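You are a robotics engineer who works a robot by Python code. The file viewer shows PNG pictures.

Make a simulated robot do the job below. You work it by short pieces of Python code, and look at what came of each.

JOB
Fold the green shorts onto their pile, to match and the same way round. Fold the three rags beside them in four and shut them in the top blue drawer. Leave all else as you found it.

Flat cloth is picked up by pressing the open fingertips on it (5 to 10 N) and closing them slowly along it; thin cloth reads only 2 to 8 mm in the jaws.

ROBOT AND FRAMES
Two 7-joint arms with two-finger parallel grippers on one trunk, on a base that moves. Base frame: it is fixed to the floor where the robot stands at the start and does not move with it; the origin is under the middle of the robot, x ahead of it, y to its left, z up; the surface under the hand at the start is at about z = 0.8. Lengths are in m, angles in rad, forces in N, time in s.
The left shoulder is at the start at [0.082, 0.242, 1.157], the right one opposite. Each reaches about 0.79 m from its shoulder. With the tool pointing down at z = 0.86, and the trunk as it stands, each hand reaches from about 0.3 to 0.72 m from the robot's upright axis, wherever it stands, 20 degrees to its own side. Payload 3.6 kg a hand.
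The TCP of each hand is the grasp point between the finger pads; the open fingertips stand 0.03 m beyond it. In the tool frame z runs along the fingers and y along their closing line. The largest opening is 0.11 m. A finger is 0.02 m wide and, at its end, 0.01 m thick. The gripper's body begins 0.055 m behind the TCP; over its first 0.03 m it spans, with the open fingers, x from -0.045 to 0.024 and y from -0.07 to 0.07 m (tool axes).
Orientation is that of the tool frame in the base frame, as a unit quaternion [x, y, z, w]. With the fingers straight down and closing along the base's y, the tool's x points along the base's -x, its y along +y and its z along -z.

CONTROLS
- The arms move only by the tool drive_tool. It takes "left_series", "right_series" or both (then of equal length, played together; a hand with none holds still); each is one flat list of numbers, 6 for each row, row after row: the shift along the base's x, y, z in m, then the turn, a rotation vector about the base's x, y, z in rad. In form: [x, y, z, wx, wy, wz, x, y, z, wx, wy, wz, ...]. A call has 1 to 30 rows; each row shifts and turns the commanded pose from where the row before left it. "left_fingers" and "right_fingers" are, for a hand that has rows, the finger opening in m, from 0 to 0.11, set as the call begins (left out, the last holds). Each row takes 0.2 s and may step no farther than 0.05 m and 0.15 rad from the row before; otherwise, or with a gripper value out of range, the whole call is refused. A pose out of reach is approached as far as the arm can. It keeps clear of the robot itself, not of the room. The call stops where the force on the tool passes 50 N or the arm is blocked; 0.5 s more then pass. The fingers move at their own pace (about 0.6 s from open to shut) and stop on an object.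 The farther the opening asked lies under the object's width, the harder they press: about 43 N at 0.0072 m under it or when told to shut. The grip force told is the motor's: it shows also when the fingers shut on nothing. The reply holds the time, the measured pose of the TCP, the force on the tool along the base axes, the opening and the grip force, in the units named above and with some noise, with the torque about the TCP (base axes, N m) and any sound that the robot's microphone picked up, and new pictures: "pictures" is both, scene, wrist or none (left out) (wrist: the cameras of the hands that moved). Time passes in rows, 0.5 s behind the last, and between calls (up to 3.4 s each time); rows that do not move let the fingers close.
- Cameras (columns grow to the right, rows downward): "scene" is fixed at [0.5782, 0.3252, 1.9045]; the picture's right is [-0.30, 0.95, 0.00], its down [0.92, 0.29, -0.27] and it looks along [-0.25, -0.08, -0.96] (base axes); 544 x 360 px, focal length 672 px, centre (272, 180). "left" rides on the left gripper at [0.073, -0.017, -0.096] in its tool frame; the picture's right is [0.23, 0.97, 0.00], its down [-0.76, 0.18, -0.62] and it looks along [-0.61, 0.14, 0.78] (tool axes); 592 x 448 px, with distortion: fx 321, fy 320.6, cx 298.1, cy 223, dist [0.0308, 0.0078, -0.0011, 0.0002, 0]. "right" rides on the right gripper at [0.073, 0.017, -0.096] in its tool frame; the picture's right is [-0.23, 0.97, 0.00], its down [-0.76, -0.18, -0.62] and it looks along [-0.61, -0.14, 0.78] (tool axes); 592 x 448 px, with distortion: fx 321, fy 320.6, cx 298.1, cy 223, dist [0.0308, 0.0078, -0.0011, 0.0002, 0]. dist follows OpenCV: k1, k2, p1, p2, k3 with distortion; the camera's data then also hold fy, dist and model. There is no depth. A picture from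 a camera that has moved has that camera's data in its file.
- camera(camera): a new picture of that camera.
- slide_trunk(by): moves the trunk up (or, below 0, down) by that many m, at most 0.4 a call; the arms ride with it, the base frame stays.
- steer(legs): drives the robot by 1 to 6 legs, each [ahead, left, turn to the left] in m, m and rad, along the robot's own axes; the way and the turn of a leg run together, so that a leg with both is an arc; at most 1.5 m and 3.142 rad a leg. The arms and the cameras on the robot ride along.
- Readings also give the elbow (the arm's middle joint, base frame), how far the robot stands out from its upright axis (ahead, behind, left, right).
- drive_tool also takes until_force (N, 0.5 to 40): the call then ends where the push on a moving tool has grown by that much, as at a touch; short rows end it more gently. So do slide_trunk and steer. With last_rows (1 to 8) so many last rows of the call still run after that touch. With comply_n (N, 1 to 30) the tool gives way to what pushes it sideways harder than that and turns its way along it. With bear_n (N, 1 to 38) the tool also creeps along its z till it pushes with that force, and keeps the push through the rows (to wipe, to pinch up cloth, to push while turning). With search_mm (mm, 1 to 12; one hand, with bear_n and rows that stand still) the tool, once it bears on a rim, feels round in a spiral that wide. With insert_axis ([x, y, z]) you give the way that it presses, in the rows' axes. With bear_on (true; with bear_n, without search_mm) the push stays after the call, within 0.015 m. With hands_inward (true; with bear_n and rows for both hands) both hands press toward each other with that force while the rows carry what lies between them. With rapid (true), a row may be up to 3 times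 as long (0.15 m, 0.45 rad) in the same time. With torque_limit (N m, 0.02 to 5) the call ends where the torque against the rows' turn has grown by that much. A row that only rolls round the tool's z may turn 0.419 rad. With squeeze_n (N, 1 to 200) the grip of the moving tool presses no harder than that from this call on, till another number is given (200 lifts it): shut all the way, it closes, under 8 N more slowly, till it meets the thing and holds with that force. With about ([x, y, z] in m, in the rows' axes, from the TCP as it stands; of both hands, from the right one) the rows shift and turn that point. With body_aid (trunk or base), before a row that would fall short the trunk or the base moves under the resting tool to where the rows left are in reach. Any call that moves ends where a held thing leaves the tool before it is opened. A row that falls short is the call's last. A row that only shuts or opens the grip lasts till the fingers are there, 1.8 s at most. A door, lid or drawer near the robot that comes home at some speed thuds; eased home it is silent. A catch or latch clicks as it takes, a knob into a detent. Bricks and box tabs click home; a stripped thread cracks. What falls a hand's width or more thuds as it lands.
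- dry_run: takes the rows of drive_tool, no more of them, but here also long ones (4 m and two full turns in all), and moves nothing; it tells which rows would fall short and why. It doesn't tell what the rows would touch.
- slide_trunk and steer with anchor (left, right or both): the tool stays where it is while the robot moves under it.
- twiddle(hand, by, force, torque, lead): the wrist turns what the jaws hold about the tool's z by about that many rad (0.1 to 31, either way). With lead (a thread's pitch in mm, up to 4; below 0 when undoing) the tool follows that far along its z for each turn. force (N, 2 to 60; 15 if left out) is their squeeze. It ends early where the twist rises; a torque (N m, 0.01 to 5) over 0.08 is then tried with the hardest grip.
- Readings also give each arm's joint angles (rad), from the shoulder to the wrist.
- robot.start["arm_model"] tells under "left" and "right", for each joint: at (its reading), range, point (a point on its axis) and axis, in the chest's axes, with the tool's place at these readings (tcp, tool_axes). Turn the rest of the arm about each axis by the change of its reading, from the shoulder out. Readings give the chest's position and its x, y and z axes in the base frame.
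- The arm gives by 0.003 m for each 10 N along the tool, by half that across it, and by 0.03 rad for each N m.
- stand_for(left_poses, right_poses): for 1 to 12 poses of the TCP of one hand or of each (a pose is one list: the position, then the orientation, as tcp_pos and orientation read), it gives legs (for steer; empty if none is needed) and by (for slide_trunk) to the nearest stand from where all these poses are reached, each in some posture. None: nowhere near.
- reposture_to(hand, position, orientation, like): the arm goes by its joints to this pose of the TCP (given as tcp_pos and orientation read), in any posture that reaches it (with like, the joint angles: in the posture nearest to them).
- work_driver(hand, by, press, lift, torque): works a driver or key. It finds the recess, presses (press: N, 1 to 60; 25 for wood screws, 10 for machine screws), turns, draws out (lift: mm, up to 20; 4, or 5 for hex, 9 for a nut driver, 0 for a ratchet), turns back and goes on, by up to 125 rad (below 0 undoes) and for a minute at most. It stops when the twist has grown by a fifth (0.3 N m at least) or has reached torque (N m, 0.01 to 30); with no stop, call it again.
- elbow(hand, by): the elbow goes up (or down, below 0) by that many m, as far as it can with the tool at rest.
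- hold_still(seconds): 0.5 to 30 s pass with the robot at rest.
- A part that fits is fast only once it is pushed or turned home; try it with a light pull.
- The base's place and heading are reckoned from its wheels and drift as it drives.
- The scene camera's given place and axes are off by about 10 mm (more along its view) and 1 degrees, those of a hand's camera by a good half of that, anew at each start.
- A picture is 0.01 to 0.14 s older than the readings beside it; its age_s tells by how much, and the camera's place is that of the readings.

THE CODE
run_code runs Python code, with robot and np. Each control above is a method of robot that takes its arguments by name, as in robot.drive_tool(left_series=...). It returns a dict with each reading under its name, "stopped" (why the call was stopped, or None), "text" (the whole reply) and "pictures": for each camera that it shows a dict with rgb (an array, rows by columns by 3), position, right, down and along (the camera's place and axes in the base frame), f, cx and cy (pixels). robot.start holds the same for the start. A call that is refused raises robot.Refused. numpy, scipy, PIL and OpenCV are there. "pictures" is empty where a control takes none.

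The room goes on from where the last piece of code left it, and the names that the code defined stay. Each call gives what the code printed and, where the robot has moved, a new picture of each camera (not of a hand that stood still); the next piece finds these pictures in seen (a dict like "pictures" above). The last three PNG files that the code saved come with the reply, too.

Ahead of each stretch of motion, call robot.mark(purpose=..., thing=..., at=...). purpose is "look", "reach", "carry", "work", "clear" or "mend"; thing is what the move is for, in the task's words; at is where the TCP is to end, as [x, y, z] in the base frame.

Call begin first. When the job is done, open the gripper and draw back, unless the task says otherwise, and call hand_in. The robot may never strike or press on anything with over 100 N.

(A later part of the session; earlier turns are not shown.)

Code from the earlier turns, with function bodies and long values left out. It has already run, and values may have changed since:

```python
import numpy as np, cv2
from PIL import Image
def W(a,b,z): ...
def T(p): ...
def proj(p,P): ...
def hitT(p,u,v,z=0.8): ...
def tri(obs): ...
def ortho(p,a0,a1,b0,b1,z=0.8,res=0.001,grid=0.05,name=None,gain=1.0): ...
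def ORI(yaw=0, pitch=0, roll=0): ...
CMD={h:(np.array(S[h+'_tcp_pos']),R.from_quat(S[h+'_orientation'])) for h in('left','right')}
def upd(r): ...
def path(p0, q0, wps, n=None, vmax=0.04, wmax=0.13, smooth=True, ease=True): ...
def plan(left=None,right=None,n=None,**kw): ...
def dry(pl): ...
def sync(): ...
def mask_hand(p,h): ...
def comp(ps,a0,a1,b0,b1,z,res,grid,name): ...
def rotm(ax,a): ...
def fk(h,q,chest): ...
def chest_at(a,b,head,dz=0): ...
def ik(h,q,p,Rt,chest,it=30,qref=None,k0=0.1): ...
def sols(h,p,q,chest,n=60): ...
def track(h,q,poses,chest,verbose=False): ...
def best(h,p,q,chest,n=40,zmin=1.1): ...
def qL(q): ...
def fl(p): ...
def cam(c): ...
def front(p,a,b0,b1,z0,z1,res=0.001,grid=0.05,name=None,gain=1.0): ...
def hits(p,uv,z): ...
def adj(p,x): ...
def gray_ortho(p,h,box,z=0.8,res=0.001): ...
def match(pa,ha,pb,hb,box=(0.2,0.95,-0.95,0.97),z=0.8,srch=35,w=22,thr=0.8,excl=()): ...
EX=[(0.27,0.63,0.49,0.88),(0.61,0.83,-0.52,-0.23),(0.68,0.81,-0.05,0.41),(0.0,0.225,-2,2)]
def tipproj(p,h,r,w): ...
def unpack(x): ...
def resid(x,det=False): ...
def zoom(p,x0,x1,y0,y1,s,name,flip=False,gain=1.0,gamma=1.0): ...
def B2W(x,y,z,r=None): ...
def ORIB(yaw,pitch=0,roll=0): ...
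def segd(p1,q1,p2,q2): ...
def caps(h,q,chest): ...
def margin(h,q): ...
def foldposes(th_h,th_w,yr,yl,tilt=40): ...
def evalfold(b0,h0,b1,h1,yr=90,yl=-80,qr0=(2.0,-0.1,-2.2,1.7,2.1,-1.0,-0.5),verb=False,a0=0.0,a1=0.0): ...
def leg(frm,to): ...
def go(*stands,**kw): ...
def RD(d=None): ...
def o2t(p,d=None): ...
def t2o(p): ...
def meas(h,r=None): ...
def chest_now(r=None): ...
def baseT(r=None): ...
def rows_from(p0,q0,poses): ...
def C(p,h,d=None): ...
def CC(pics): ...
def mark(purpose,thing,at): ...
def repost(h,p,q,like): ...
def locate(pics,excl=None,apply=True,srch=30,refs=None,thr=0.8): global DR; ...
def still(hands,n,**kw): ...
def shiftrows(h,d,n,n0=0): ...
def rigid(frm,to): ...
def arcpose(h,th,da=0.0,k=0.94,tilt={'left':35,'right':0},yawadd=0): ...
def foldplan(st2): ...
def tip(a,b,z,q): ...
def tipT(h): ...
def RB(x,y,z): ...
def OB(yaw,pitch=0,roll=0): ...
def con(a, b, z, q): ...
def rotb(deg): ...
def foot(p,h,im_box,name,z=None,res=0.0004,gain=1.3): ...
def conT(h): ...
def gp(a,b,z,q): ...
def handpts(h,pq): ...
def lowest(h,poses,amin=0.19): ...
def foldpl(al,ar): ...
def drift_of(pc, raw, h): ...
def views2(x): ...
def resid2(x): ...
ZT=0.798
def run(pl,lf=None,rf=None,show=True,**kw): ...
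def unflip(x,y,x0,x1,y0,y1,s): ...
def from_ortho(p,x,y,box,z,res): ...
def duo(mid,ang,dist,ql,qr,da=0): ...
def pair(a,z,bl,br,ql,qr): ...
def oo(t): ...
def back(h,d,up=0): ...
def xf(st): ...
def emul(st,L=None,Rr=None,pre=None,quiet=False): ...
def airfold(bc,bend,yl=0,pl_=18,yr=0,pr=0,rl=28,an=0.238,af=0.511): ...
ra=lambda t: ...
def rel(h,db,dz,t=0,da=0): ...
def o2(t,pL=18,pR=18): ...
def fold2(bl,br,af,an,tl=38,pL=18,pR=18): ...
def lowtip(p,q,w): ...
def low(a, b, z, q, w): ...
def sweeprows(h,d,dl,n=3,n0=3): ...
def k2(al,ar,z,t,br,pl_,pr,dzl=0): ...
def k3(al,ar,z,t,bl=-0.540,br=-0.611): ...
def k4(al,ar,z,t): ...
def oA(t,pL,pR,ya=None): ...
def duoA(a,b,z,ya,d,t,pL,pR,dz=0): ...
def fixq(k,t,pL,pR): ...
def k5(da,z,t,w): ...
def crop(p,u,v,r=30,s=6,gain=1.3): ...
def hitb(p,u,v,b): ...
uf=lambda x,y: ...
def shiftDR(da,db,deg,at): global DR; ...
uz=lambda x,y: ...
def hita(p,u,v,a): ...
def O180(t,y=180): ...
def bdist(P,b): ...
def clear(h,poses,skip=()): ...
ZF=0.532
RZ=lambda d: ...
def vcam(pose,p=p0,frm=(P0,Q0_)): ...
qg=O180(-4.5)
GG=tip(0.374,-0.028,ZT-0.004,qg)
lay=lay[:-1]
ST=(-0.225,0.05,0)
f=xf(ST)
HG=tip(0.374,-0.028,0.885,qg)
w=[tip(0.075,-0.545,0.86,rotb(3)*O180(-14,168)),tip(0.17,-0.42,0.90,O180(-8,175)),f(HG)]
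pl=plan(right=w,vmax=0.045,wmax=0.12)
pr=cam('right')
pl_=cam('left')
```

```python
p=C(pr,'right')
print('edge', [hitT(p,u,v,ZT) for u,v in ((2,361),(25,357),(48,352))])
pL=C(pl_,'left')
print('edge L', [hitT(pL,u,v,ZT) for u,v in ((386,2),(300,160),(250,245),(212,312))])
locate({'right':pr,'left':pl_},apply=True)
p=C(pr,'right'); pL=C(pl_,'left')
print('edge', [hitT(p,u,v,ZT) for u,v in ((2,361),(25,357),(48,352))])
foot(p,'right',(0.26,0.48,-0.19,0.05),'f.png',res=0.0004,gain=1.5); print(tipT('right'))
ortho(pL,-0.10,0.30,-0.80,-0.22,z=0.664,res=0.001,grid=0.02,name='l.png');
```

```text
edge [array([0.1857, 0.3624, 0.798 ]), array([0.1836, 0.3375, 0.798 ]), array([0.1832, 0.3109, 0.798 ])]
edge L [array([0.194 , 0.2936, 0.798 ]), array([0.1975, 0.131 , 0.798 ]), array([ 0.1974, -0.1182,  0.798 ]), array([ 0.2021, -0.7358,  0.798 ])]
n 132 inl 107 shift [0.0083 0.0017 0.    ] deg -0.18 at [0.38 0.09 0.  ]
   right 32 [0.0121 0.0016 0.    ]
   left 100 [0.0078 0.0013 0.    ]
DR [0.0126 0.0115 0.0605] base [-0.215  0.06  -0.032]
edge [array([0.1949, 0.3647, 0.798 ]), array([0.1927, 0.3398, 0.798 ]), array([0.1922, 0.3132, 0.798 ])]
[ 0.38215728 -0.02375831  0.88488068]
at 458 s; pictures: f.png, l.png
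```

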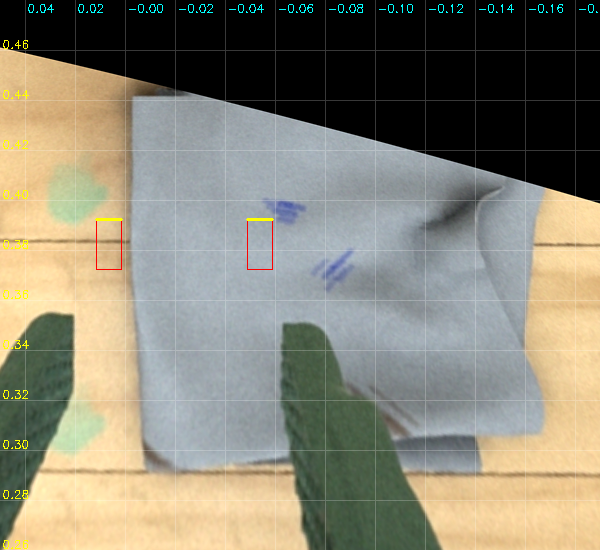

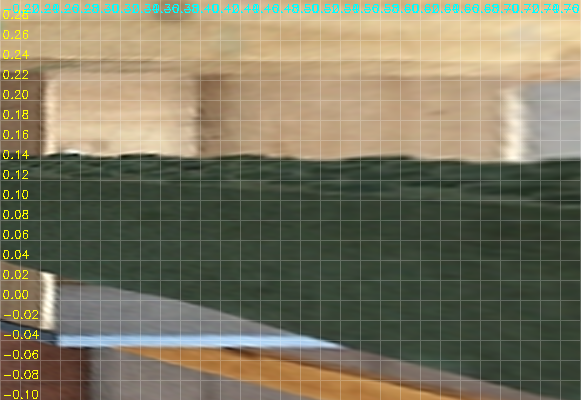

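```python
g=low(0.371,-0.024,ZT+0.009,qg,0.05)
r=dry({'right':[g,low(0.371,-0.04,ZT-0.008,qg,0.05)]})
if 'every' in r['text']:
    mark('reach','grey rag',g[0])
    r=run(plan(right=[g],vmax=0.025))
    r=still(('right',),5,bear_n=6,insert_axis=[0,0,-1])
    print(tipT('right'), 'out of reach' in r['text'])
```

```text
every row is in reach
t 459.2 stopped None base [-0.2368, -0.0039, 0.24] trunk [-0.277, 0.486]
  right T [ 0.3708 -0.0209  0.8398] ypr [-179.8   -0.1    4.7] F [-0.6  0.5  0.3] w 0.0505 g 0.1 J [ 1.64  0.14 -1.87  1.03 -2.01  1.56  0.44] elb [ 0.15 -0.22  1.12]
t 460.5 stopped None base [-0.2368, -0.0039, 0.24] trunk [-0.277, 0.486]
  right T [ 0.3711 -0.0215  0.8305] ypr [-179.8   -0.1    4.6] F [ 0.7 -0.1  4.5] w 0.0503 g 0.0 J [ 1.61  0.13 -1.87  1.01 -2.02  1.54  0.44] elb [ 0.15 -0.22  1.11]
[ 0.37117907 -0.02389137  0.8005981 ] False
at 461 s; pictures: scene, right
```

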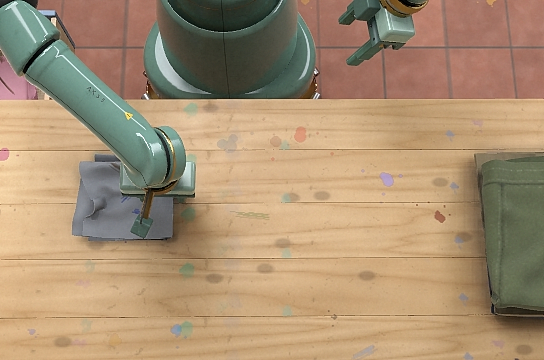

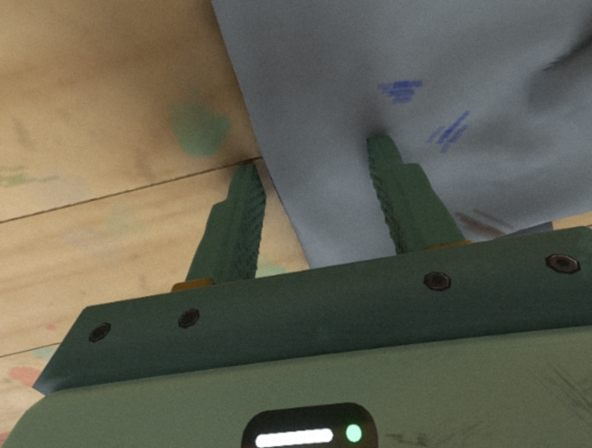

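```python
mark('work','grey rag',CMD['right'][0]+W(0,-0.016,0))
r=run({'right':sweeprows('right',W(0,-0.016,0),[0,0,0],4,3)},rf=0.0,bear_n=6,insert_axis=[0,0,-1],squeeze_n=35)
print(tipT('right'), 'out of reach' in r['text'])
```

```text
t 462.1 stopped None base [-0.2368, -0.0039, 0.24] trunk [-0.277, 0.486]
  right T [ 0.3712 -0.037   0.8305] ypr [-179.9    0.     4.7] F [-1.4  1.2  5.9] w 0.0044 g 21.4 J [ 1.62  0.18 -1.88  1.04 -2.02  1.54  0.44] elb [ 0.14 -0.23  1.12]
[ 0.37120324 -0.03951448  0.80060232] False
at 462 s; pictures: scene, right
```

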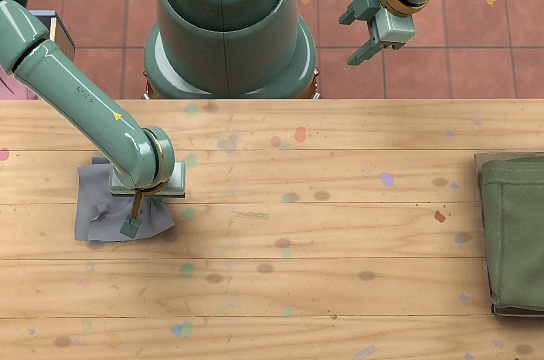

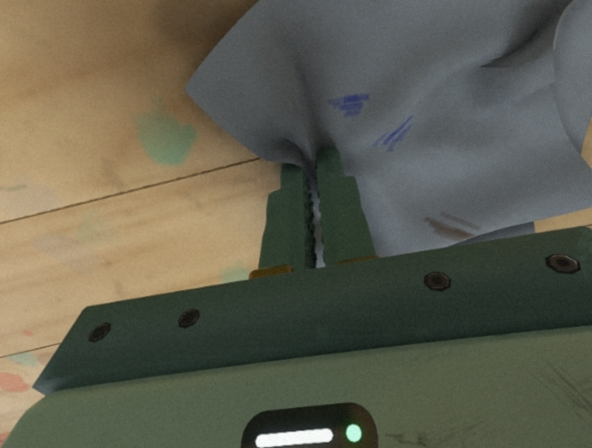

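```python
w=[tip(0.369,-0.045,0.84,qg),tip(0.365,-0.075,0.90,O180(-2)),tip(0.35,-0.11,0.975,O180(0))]
mark('carry','grey rag',w[-1][0])
r=run(plan(right=w,vmax=0.022))
pl_=cam('left'); zoom(pl_,250,420,190,340,6,'l.png',gain=1.0)
zoom(seen['scene'] if False else cam('scene'),0,200,100,270,5,'s.png',gain=1.0)
```

```text
t 464.8 stopped None base [-0.2368, -0.0039, 0.24] trunk [-0.277, 0.486]
  right T [ 0.35   -0.1103  1.0027] ypr [179.9  -0.1   0.1] F [-0.4  0.7 -0.5] w 0.0036 g 42.8 J [ 1.96  0.52 -1.82  1.44 -1.91  1.77  0.34] elb [ 0.11 -0.33  1.22]
at 466 s; pictures: scene, right, l.png, s.png
```

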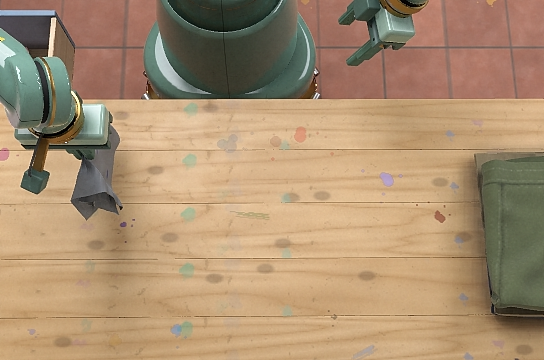

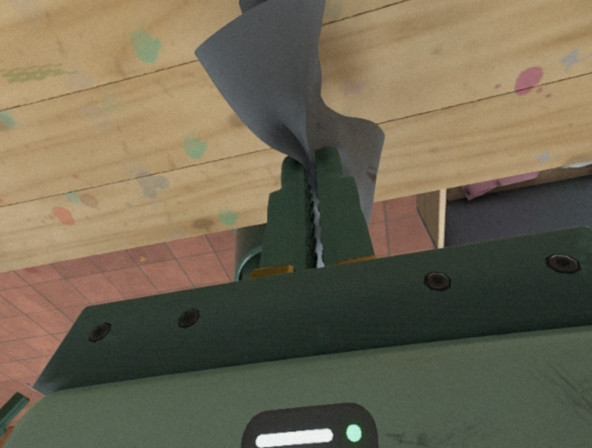

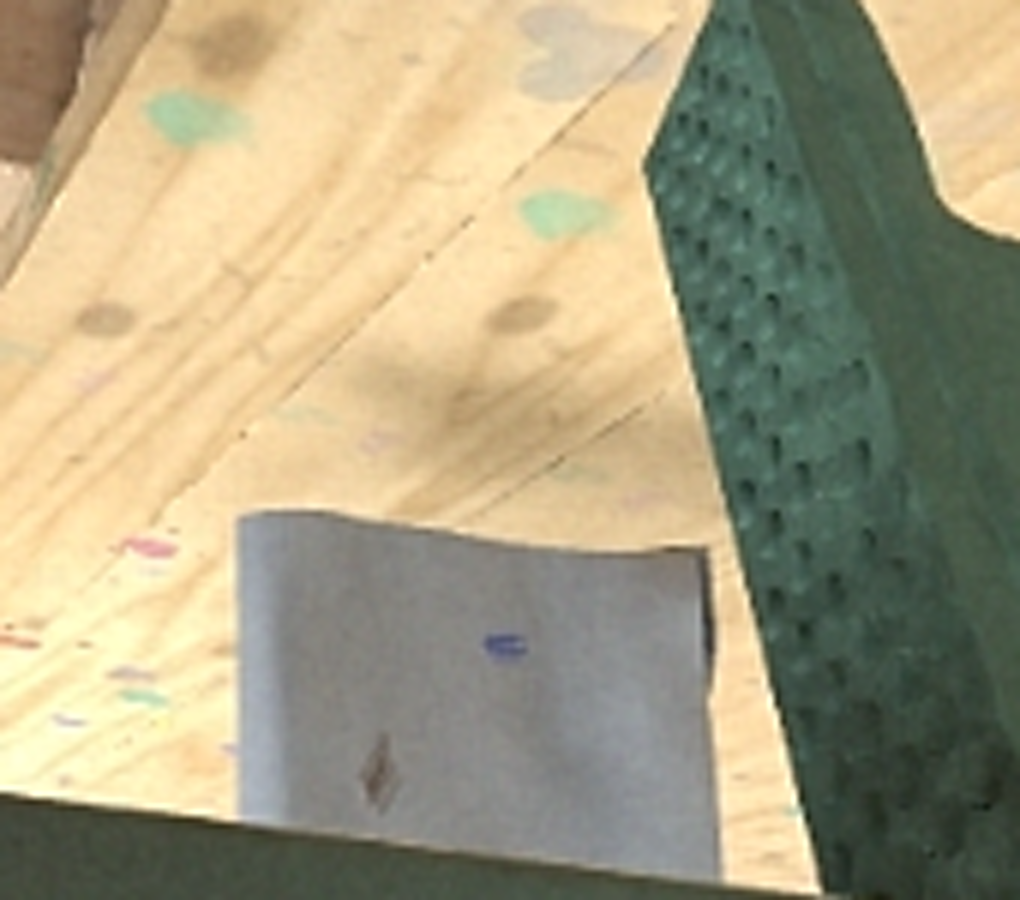

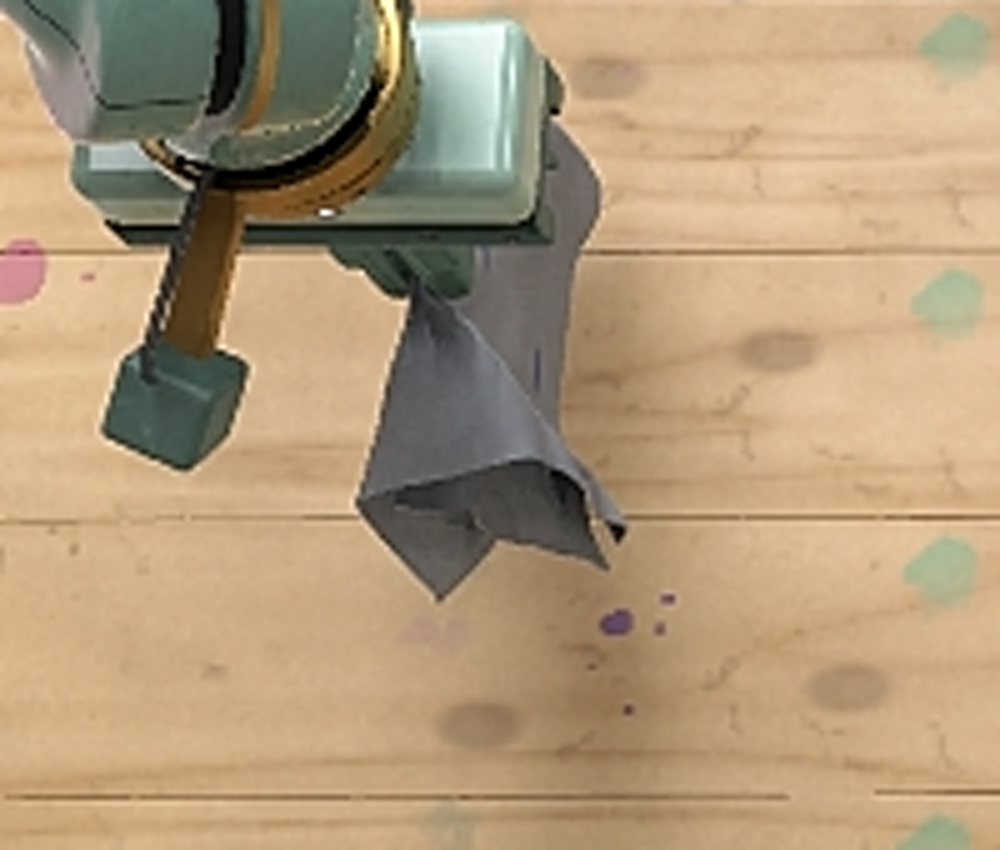

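```python
pL=C(pl_,'left')
for uv in ((290,276),(330,280),(367,281)): print(uv,[hitb(pL,*uv,b) for b in (-0.085,-0.11,-0.13)])
pS=C(seen['scene'],'scene')
try: print(T(tri([(pS,(124,207)),(pL,(367,281))])))
except Exception as e: print(e)
w1=[tip(0.17,-0.33,0.985,O180(0)),tip(0.07,-0.56,0.92,O180(0)),tip(0.06,-0.66,0.82,O180(0)),tip(0.06,-0.68,0.74,O180(0)),tip(0.06,-0.685,0.70,O180(0))]
pl1=plan(right=w1,vmax=0.036,wmax=0.11); r=dry(pl1); clear('right',pl1['right'],skip=('floor',)); print(len(pl1['right']))
w2=[tip(0.06,-0.685,0.672,O180(0)),tip(0.06,-0.648,0.645,O180(-8)),tip(0.06,-0.602,0.597,O180(-20)),tip(0.06,-0.558,ZF+0.028,O180(-33))]
ps2=path(*pl1['right'][-1],w2,vmax=0.018)
clear('right',pl1['right']+ps2,skip=('floor',))
r=robot.dry_run(right_series=rows_from(*CMD['right'],pl1['right'][::2]+[pl1['right'][-1]]+ps2[::2]+[ps2[-1]])); print(r['text'][:400])
```

```text
(290, 276) [array([ 0.273, -0.085,  0.849]), array([ 0.28, -0.11,  0.84]), array([ 0.286, -0.13 ,  0.833])]
(330, 280) [array([ 0.343, -0.085,  0.842]), array([ 0.354, -0.11 ,  0.833]), array([ 0.362, -0.13 ,  0.826])]
(367, 281) [array([ 0.413, -0.085,  0.831]), array([ 0.427, -0.11 ,  0.821]), array([ 0.439, -0.13 ,  0.813])]
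not enough values to unpack (expected 3, got 2)
every row is in reach
{'table/hand': (0.036, 23)} J [ 1.13  1.3  -2.08  0.63 -0.89  1.02 -1.27]
24
{'table/hand': (0.03, 31), 'front/arm': (0.048, 37), 'front/hand': (0.054, 37)} J [ 0.87  1.06 -1.99  1.22 -2.8   0.88  0.89]
every row is in reach
at 467 s; pictures: scene
```

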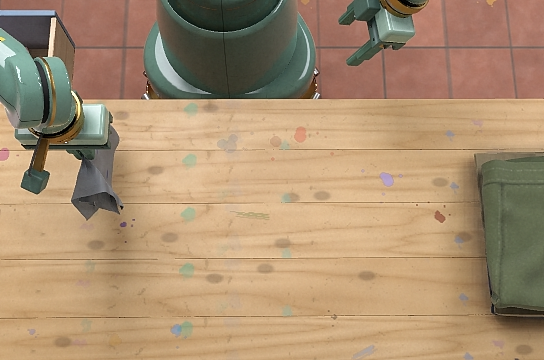

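```python
w1=[tip(0.17,-0.33,0.985,O180(0)),tip(0.07,-0.55,0.92,O180(0)),tip(0.06,-0.645,0.82,O180(0)),tip(0.06,-0.662,0.75,O180(0)),tip(0.06,-0.667,0.705,O180(0))]
pl1=plan(right=w1,vmax=0.036,wmax=0.11)
mark('carry','grey rag',w1[-1][0])
r=run(pl1); print(tipT('right'))
pr=cam('right'); p=C(pr,'right'); foot(p,'right',(-0.07,0.18,-0.78,-0.44),'f.png',z=ZF+0.006,res=0.0005,gain=1.4);
```

```text
t 471.9 stopped None base [-0.2368, -0.0039, 0.24] trunk [-0.277, 0.486]
  right T [ 0.0599 -0.6674  0.7349] ypr [179.8   0.1  -0.4] F [-0.6  1.1 -0.3] w 0.0036 g 43.0 J [ 1.42  1.36 -2.4   0.83 -0.88  0.92 -1.15] elb [-0.11 -0.49  1.11]
[ 0.05981677 -0.66722982  0.7049006 ]
at 472 s; pictures: scene, right, f.png
```

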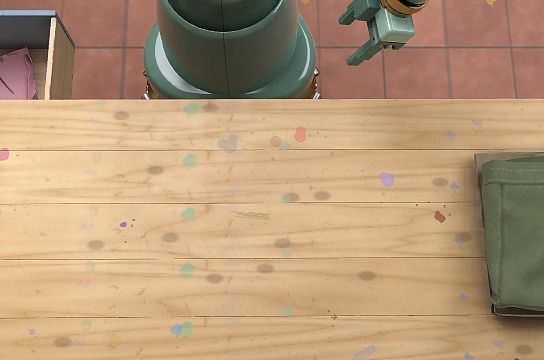

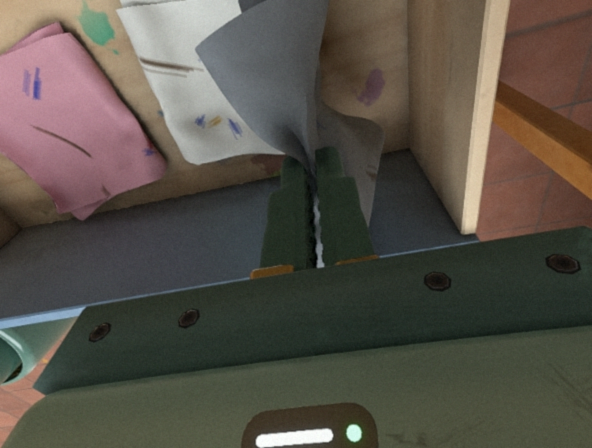

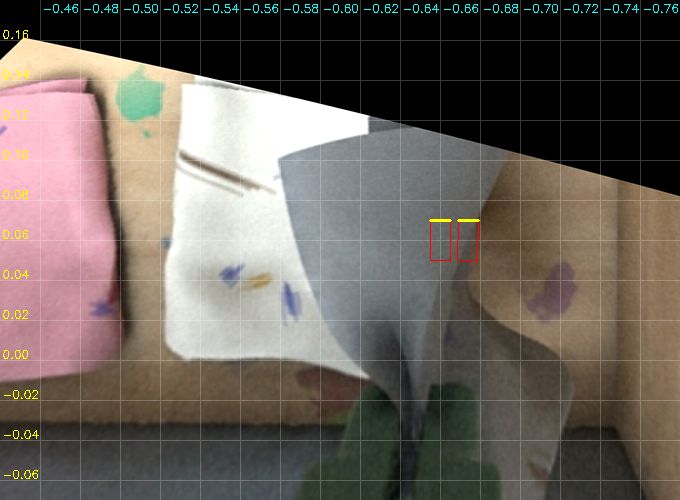

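```python
w2=[tip(0.064,-0.666,0.682,O180(0)),tip(0.066,-0.628,0.654,O180(-8)),tip(0.067,-0.581,0.604,O180(-20)),tip(0.068,-0.536,ZF+0.027,O180(-33))]
pl2=plan(right=w2,vmax=0.016,wmax=0.1)
clear('right',pl2['right'],skip=('floor',)); r=dry(pl2)
if 'every' in r['text']:
    mark('carry','grey rag',w2[-1][0])
    r=run(pl2)
    print(tipT('right'),len(pl2['right']))
    pr=cam('right'); p=C(pr,'right'); foot(p,'right',(-0.07,0.18,-0.78,-0.44),'f.png',z=ZF+0.014,res=0.0005,gain=1.6);
```

```text
{'table/hand': (0.023, 10), 'front/arm': (0.056, 14)} J [ 0.88  1.04 -1.99  1.27 -2.83  0.95  0.89]
every row is in reach
t 476.1 stopped None base [-0.2368, -0.0039, 0.24] trunk [-0.277, 0.486]
  right T [ 0.0681 -0.5186  0.5846] ypr [-179.8    0.2   33.2] F [-0.6  0.3  0.1] w 0.0036 g 42.6 J [ 0.97  1.02 -2.13  1.28 -2.8   0.92  0.96] elb [-0.06 -0.44  1.02]
[ 0.06810458 -0.535046    0.55950551] 16
at 476 s; pictures: scene, right, f.png
```

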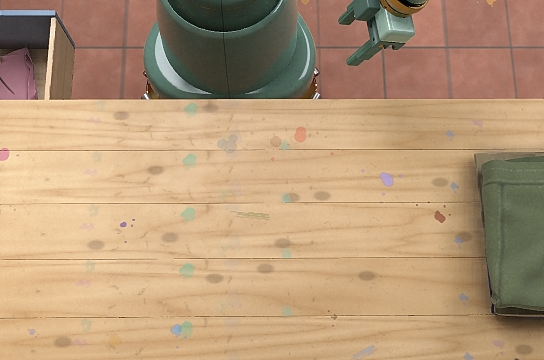

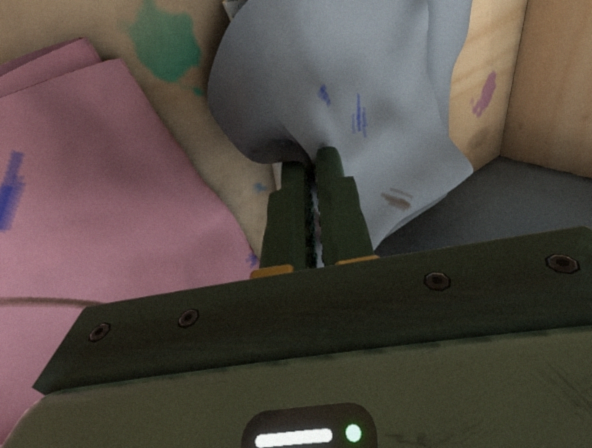

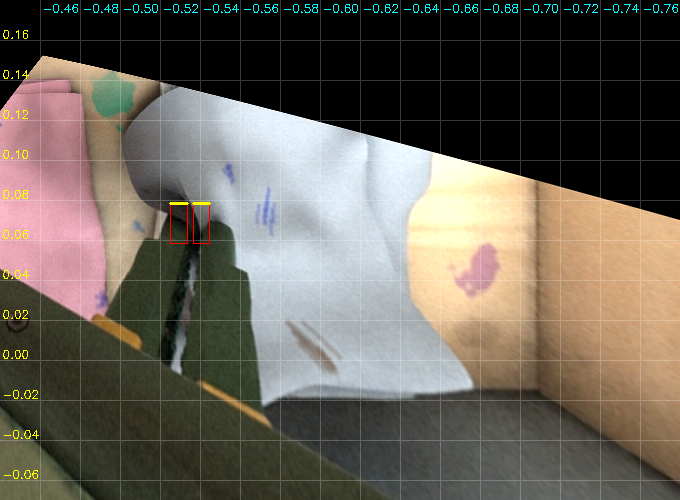

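```python
zoom(pr,180,500,0,270,3.5,'r.png',gain=1.7,gamma=0.85)
pl_=cam('left'); zoom(pl_,120,280,130,290,6,'l.png',gain=1.0)
```

```text
at 476 s; pictures: r.png, l.png
```

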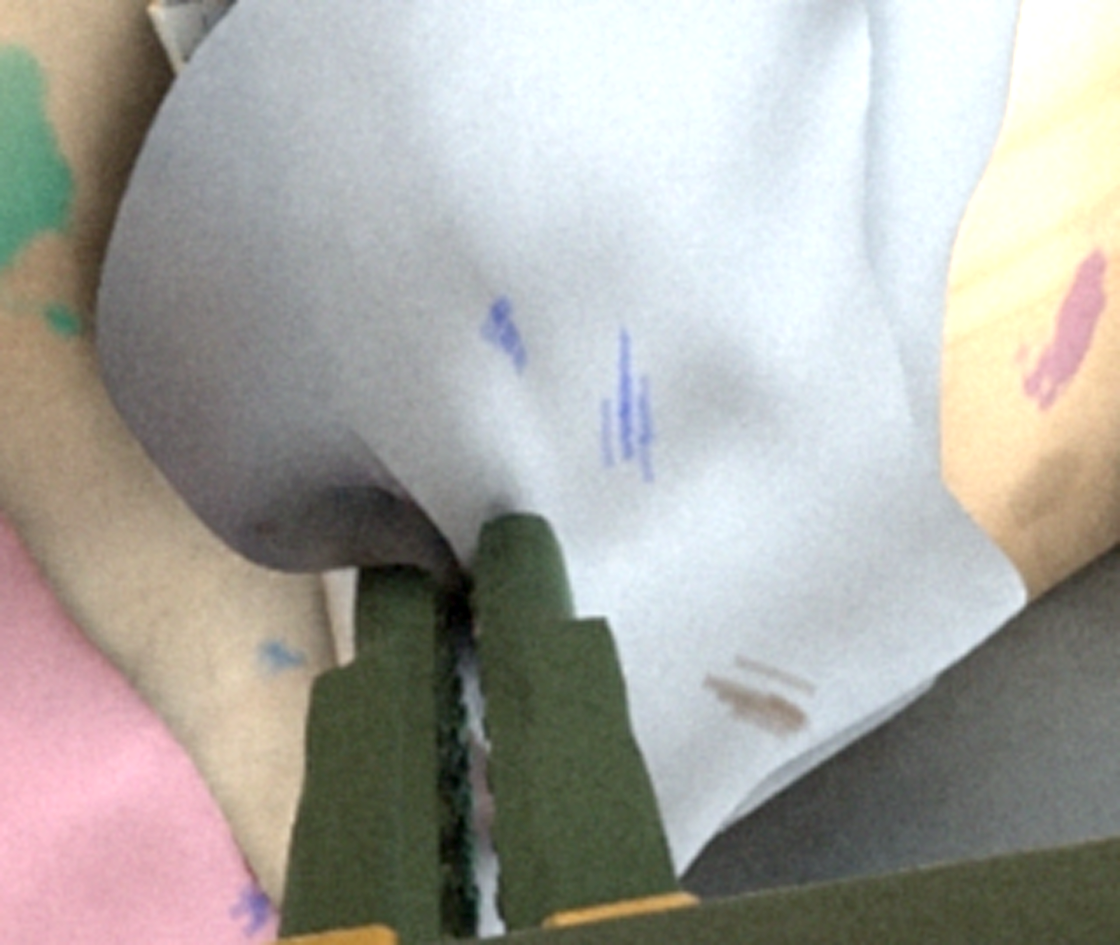

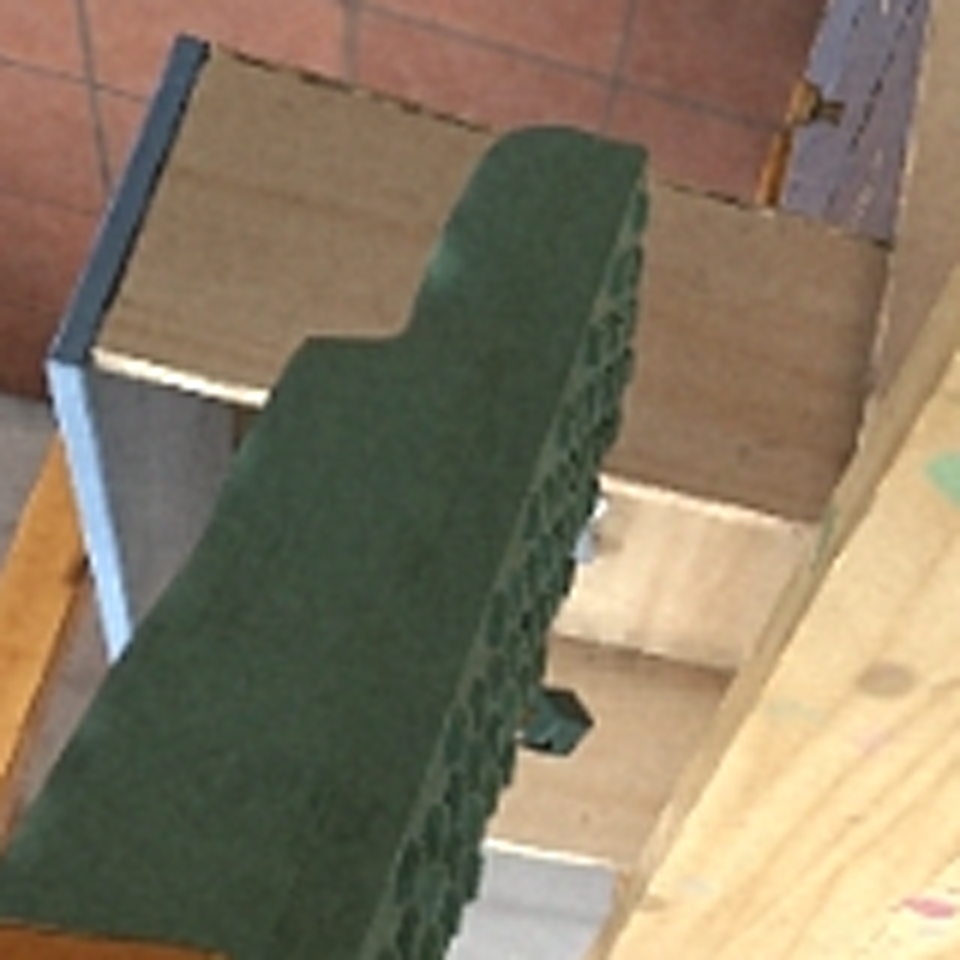

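```python
w=[tip(0.068,-0.55,0.596,O180(-12))]
pl=plan(right=w,vmax=0.012,wmax=0.08); r=dry(pl); clear('right',pl['right'],skip=('floor',))
mark('mend','grey rag',w[-1][0])
r=run(pl); pr=cam('right'); zoom(pr,130,500,0,270,3,'r.png',gain=1.6,gamma=0.85)
```

```text
every row is in reach
{'table/hand': (0.022, 6), 'front/arm': (0.057, 0)} J [ 0.95  1.27 -1.92  1.29 -2.07  0.57  0.26]
t 478.0 stopped None base [-0.2368, -0.0039, 0.24] trunk [-0.277, 0.486]
  right T [ 0.0677 -0.5445  0.6256] ypr [-179.9   -0.2   11.8] F [-0.5  0.4 -0.3] w 0.0036 g 43.2 J [ 1.08  1.26 -2.1   1.29 -2.02  0.51  0.3 ] elb [-0.09 -0.48  1.08]
at 478 s; pictures: scene, right, r.png
```

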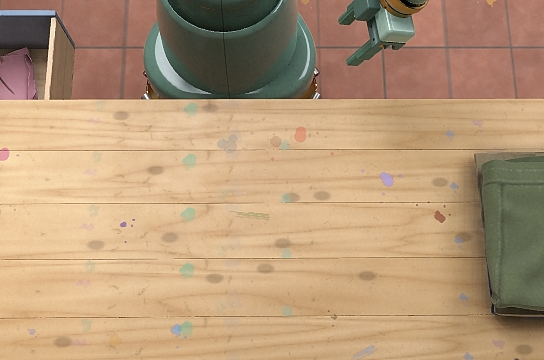

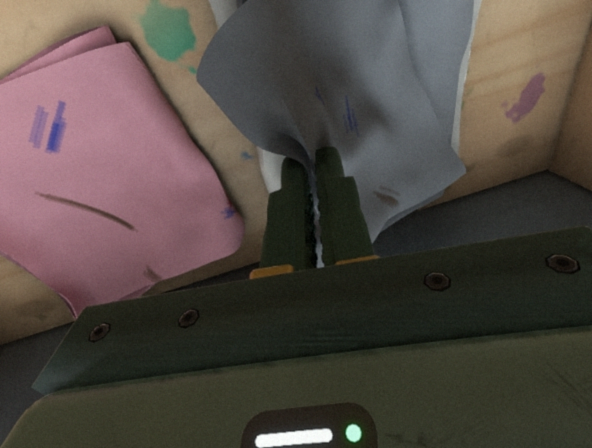

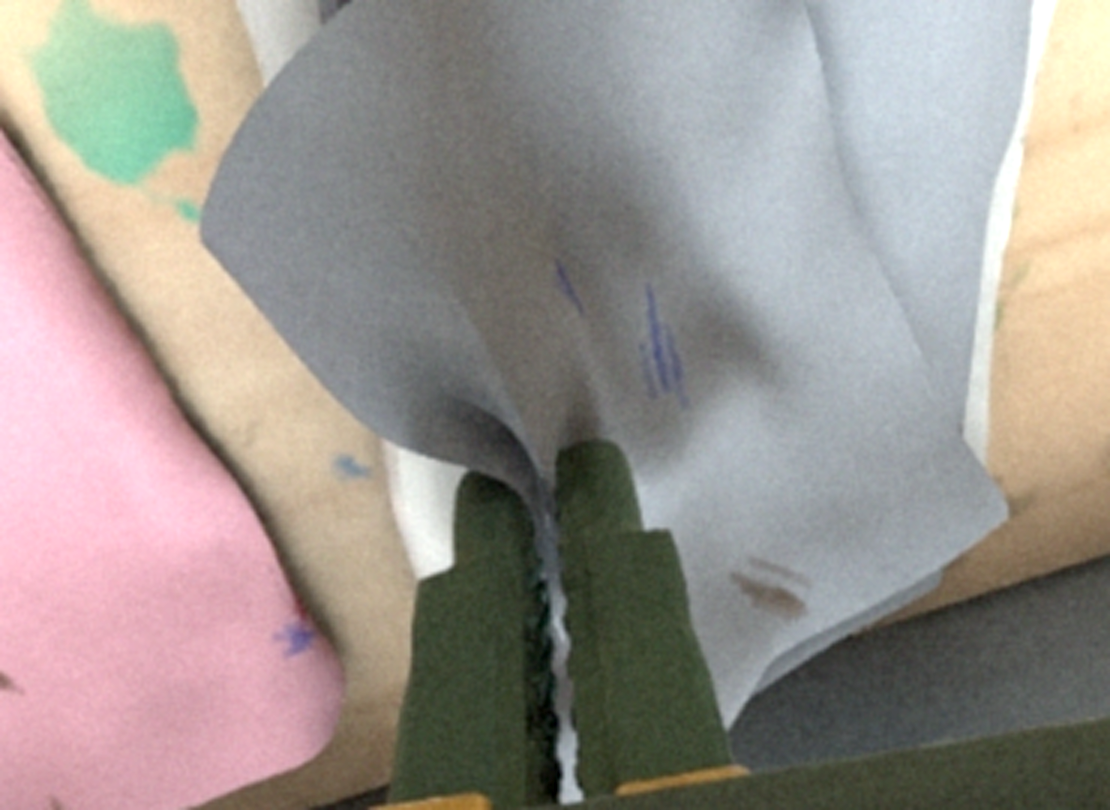

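```python
pv=vcam((W(0.35,-0.1103,1.0027),O180(0)))
X,e=tri([(pv,195,52),(pS,108,192)]); print(T(X),e,'rel',T(X)-[0.35,-0.1103,0.9727])
p=C(pr,'right'); tp=tipT('right'); print(tp)
for z in (0.59,0.58,0.57,0.56,0.55,0.54):
    x=hitT(p,197,78,z); print(z,x,np.round(x-tp,3),np.linalg.norm(x-tp).round(3))
```

```text
[ 0.40854334 -0.07490302  0.97045352] [0.21049315368569363, 0.0520561430656471] rel [ 0.05854334  0.03539698 -0.00224648]
[ 0.06775699 -0.55068196  0.59623653]
0.59 [ 0.1185 -0.5137  0.59  ] [ 0.051  0.037 -0.006] 0.063
0.58 [ 0.1168 -0.5124  0.58  ] [ 0.049  0.038 -0.016] 0.064
0.57 [ 0.1151 -0.5111  0.57  ] [ 0.047  0.04  -0.026] 0.067
0.56 [ 0.1133 -0.5098  0.56  ] [ 0.046  0.041 -0.036] 0.071
0.55 [ 0.1116 -0.5085  0.55  ] [ 0.044  0.042 -0.046] 0.076
0.54 [ 0.1098 -0.5072  0.54  ] [ 0.042  0.043 -0.056] 0.083
at 478 s; pictures: none, as the robot has not moved
```

```python
crn=[W(a,b,ZF+0.02) for a,b in((-0.02,-0.50),(0.155,-0.50),(0.155,-0.69),(-0.02,-0.69))]
dn=tip(0.068,-0.538,0.571,O180(-14))
for nm,ex in (('a',tip(0.07,-0.585,0.74,O180(0,115))),('b',tip(0.07,-0.62,0.73,ORI(110,5))),('c',tip(0.06,-0.62,0.73,ORI(100,8))),('d',tip(0.07,-0.6,0.74,rotb(10)*O180(-10,140))),('e',tip(0.06,-0.60,0.74,rotb(15)*O180(0,120))),('f',tip(0.05,-0.61,0.74,rotb(20)*ORI(100,0)))):
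    ps_=[dn,tip(0.068,-0.53,0.62,O180(-14))]; ps_+=path(*ps_[-1],[ex],vmax=0.04)
    r=robot.dry_run(right_series=rows_from(*CMD['right'],ps_))
    print(nm,np.round(proj(vcam(ex),np.array(crn))).astype(int).tolist(),r['text'][:120]); clear('right',ps_,skip=('floor',))
print([j['range'] for j in robot.start['arm_model']['right']['joints']] if 'joints' in robot.start['arm_model']['right'] else robot.start['arm_model']['right'])
```

```text
a [[371, 165], [212, 136], [216, -135], [460, -65]] every row is in reach
{'table/hand': (0.021, 3)} J [ 1.06  1.63 -1.66  1.43 -1.64  0.96  0.6 ]
b [[370, 174], [215, 162], [192, -81], [440, -45]] every row is in reach
{'table/hand': (0.02, 4)} J [ 1.02  1.51 -1.64  1.1  -1.41  1.1   0.32]
c [[380, 152], [224, 164], [156, -68], [417, -94]] every row is in reach
{'table/hand': (0.02, 3)} J [ 0.98  1.51 -1.63  1.04 -1.31  1.13  0.38]
d [[326, 237], [193, 149], [298, -40], [448, 94]] every row is in reach
{'table/hand': (0.022, 1)} J [ 1.04  1.72 -1.73  1.59 -1.89  0.62  0.59]
e [[390, 201], [245, 144], [288, -85], [509, -4]] every row is in reach
{'table/hand': (0.022, 1)} J [ 0.99  1.74 -1.76  1.47 -1.14  0.52  0.27]
f [[440, 181], [284, 163], [261, -47], [508, -77]] every row is in reach
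{'table/hand': (0.022, 1)} J [ 0.98  1.76 -1.82  1.45 -0.74  0.41  0.27]
{'at': [1.87728, 0.08744, -1.76959, 1.50727, -1.923, 1.67237, -2.2623], 'range': [[-1.15192, 2.96706], [-0.40143, 2.56563], [-2.56563, 2.56563], [0.03491, 2.51327], [-2.86234, 2.86234], [-2.86234, 2.86234], [-3.00197, 3.00197]], 'point': [[0.0194, -0.1739, 0.0001], [0.0194, -0.242, 0.0001], [0.1082, -0.2501, 0.0283], [0.3198, -0.2407, 0.0893], [0.3657, -0.1558, 0.0852], [0.4051, 0.034, 0.0573], [0.4142, 0.034, 0.003]], 'axis': [[0.0, -1.0, -0.0002], [0.3022, 0.0002, -0.9533], [0.9496, -0.0873, 0.301], [-0.2798, 0.1965, 0.9397], [0.2012, 0.9691, -0.1428], [-0.5787, 0.5472, -0.6047], [0.1661, 0.0, -0.9861]], 'slides': [False, False, False, False, False, False, False], 'tcp': [0.4366, 0.034, -0.1301], 'tool_axes': [[-0.9861, -0.0075, -0.1661], [-0.0074, 1.0, -0.0012], [0.1661, 0.0, -0.9861]]}
at 478 s; pictures: scene
```

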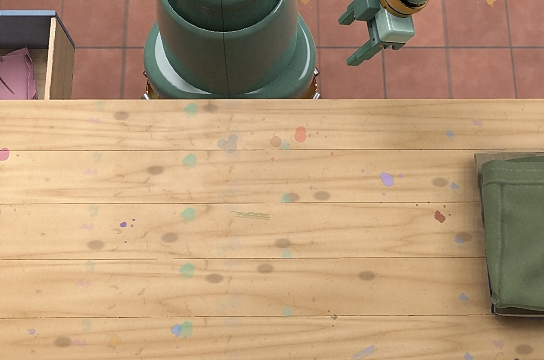

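```python
mark('carry','grey rag',dn[0])
r=run(plan(right=[dn],vmax=0.012)); pr=cam('right'); zoom(pr,130,500,0,270,3,'r.png',gain=1.6,gamma=0.85)
```

```text
t 479.5 stopped None base [-0.2368, -0.0039, 0.24] trunk [-0.277, 0.486]
  right T [ 0.068  -0.5314  0.5999] ypr [179.9   0.1  14. ] F [-0.8  0.6  0. ] w 0.0036 g 43.1 J [ 1.04  1.16 -2.15  1.24 -2.14  0.49  0.51] elb [-0.08 -0.46  1.06]
at 480 s; pictures: scene, right, r.png
```

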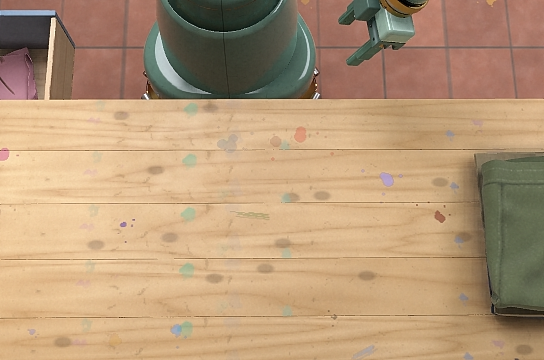

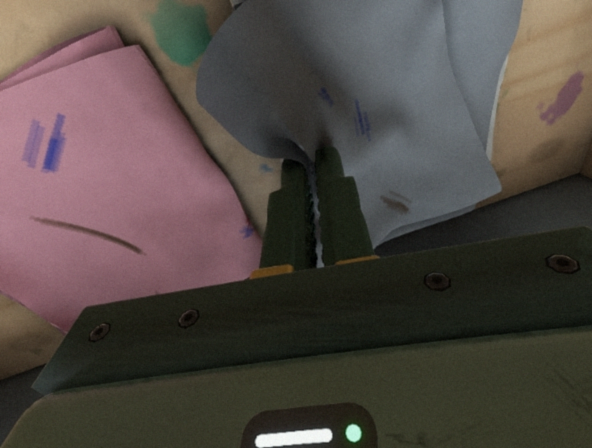

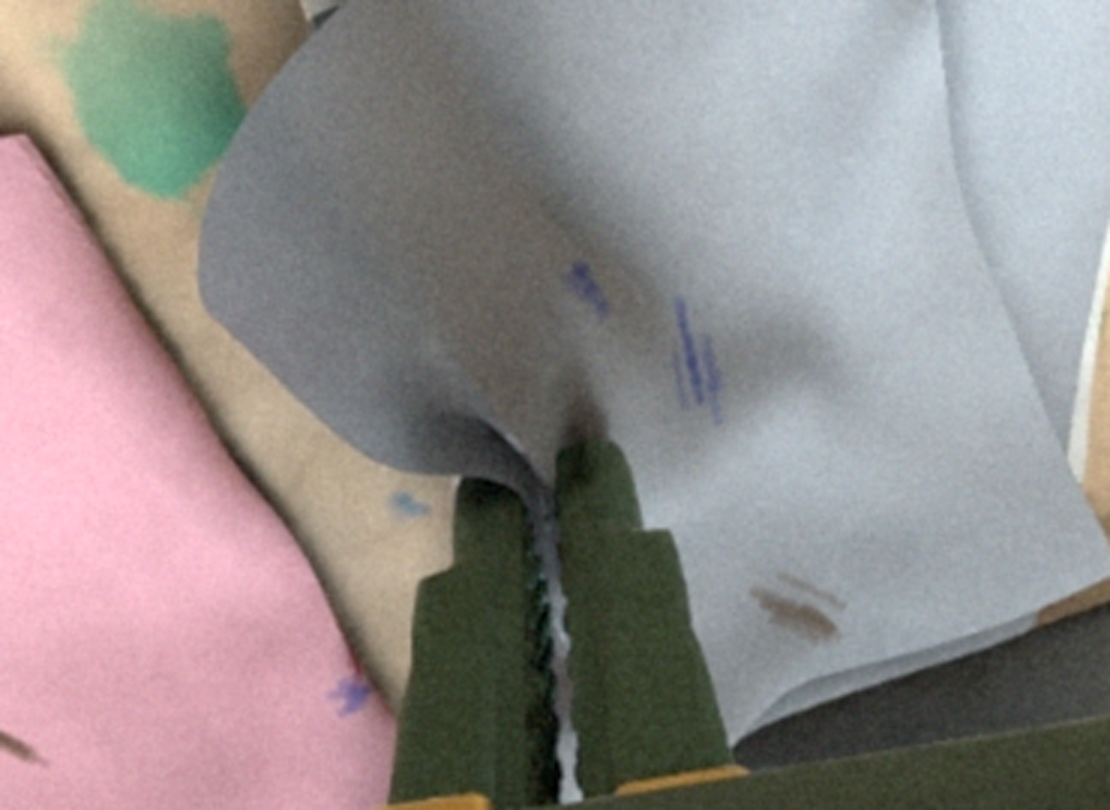

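```python
ex=tip(0.07,-0.605,0.745,rotb(10)*O180(-12,145))
p_,q_=CMD['right']
rows=[(p_+W(0,0.001,0.001),q_),(p_+W(0,0.003,0.003),q_),(p_+W(0,0.007,0.008),q_),(p_+W(0,0.013,0.018),q_),(p_+W(0,0.019,0.034),q_),(p_+W(0,0.021,0.055),q_)]
plx=path(*rows[-1],[tip(0.066,-0.54,0.68,rotb(5)*O180(-13,165)),ex],vmax=0.035)
clear('right',rows+plx,skip=('floor',)); r=dry({'right':rows+plx})
if 'every' in r['text']:
    mark('clear','grey rag',ex[0])
    r=run({'right':rows+plx},rf=0.032,squeeze_n=200)
    pr=cam('right'); p=C(pr,'right'); ortho(p,-0.07,0.22,-0.78,-0.42,z=ZF+0.014,res=0.0005,grid=0.02,name='f.png',gain=1.3);
```

```text
{'table/hand': (0.022, 5)} J [ 1.    1.73 -1.68  1.61 -1.96  0.62  0.58]
every row is in reach
t 483.2 stopped None base [-0.2368, -0.0039, 0.24] trunk [-0.277, 0.486]
  right T [ 0.0642 -0.5975  0.7737] ypr [144.3 -14.7   3.8] F [-0.5  0.6  0.1] w 0.0315 g 0.0 J [ 1.37  1.74 -1.99  1.61 -2.01  0.7   0.52] elb [-0.21 -0.49  1.16]
at 483 s; pictures: scene, right, f.png
```

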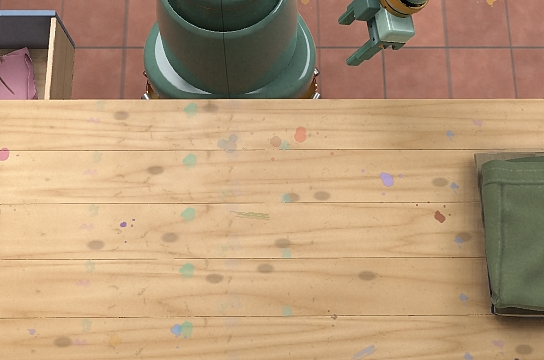

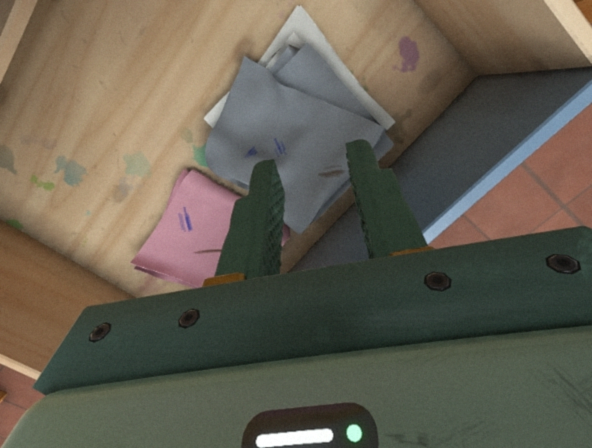

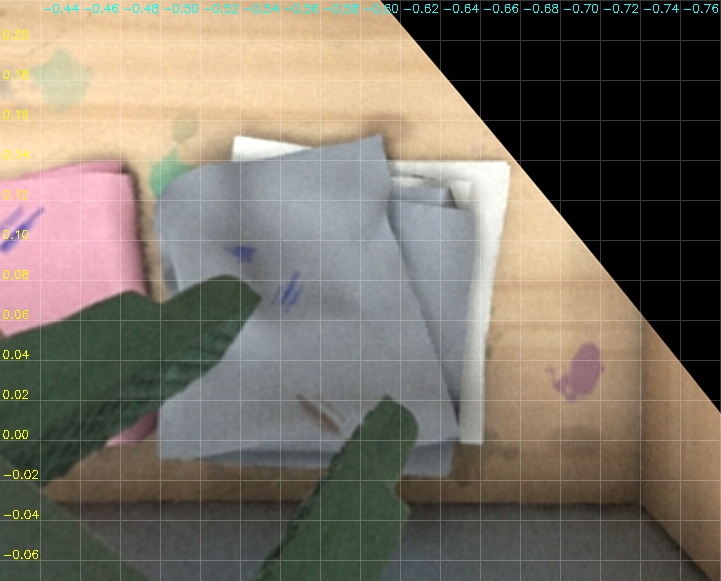

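```python
pr2=cam('right'); pr3=cam('right')
av=dict(pr); av['rgb']=((pr['rgb'].astype(float)+pr2['rgb']+pr3['rgb'])/3).astype(np.uint8)
zoom(av,170,410,0,250,4.5,'r.png',gain=1.5,gamma=0.9)
pA=C(av,'right'); ortho(pA,-0.04,0.18,-0.70,-0.45,z=ZF+0.016,res=0.00028,grid=0.02,name='f.png',gain=1.45);
```

```text
at 483 s; pictures: r.png, f.png
```

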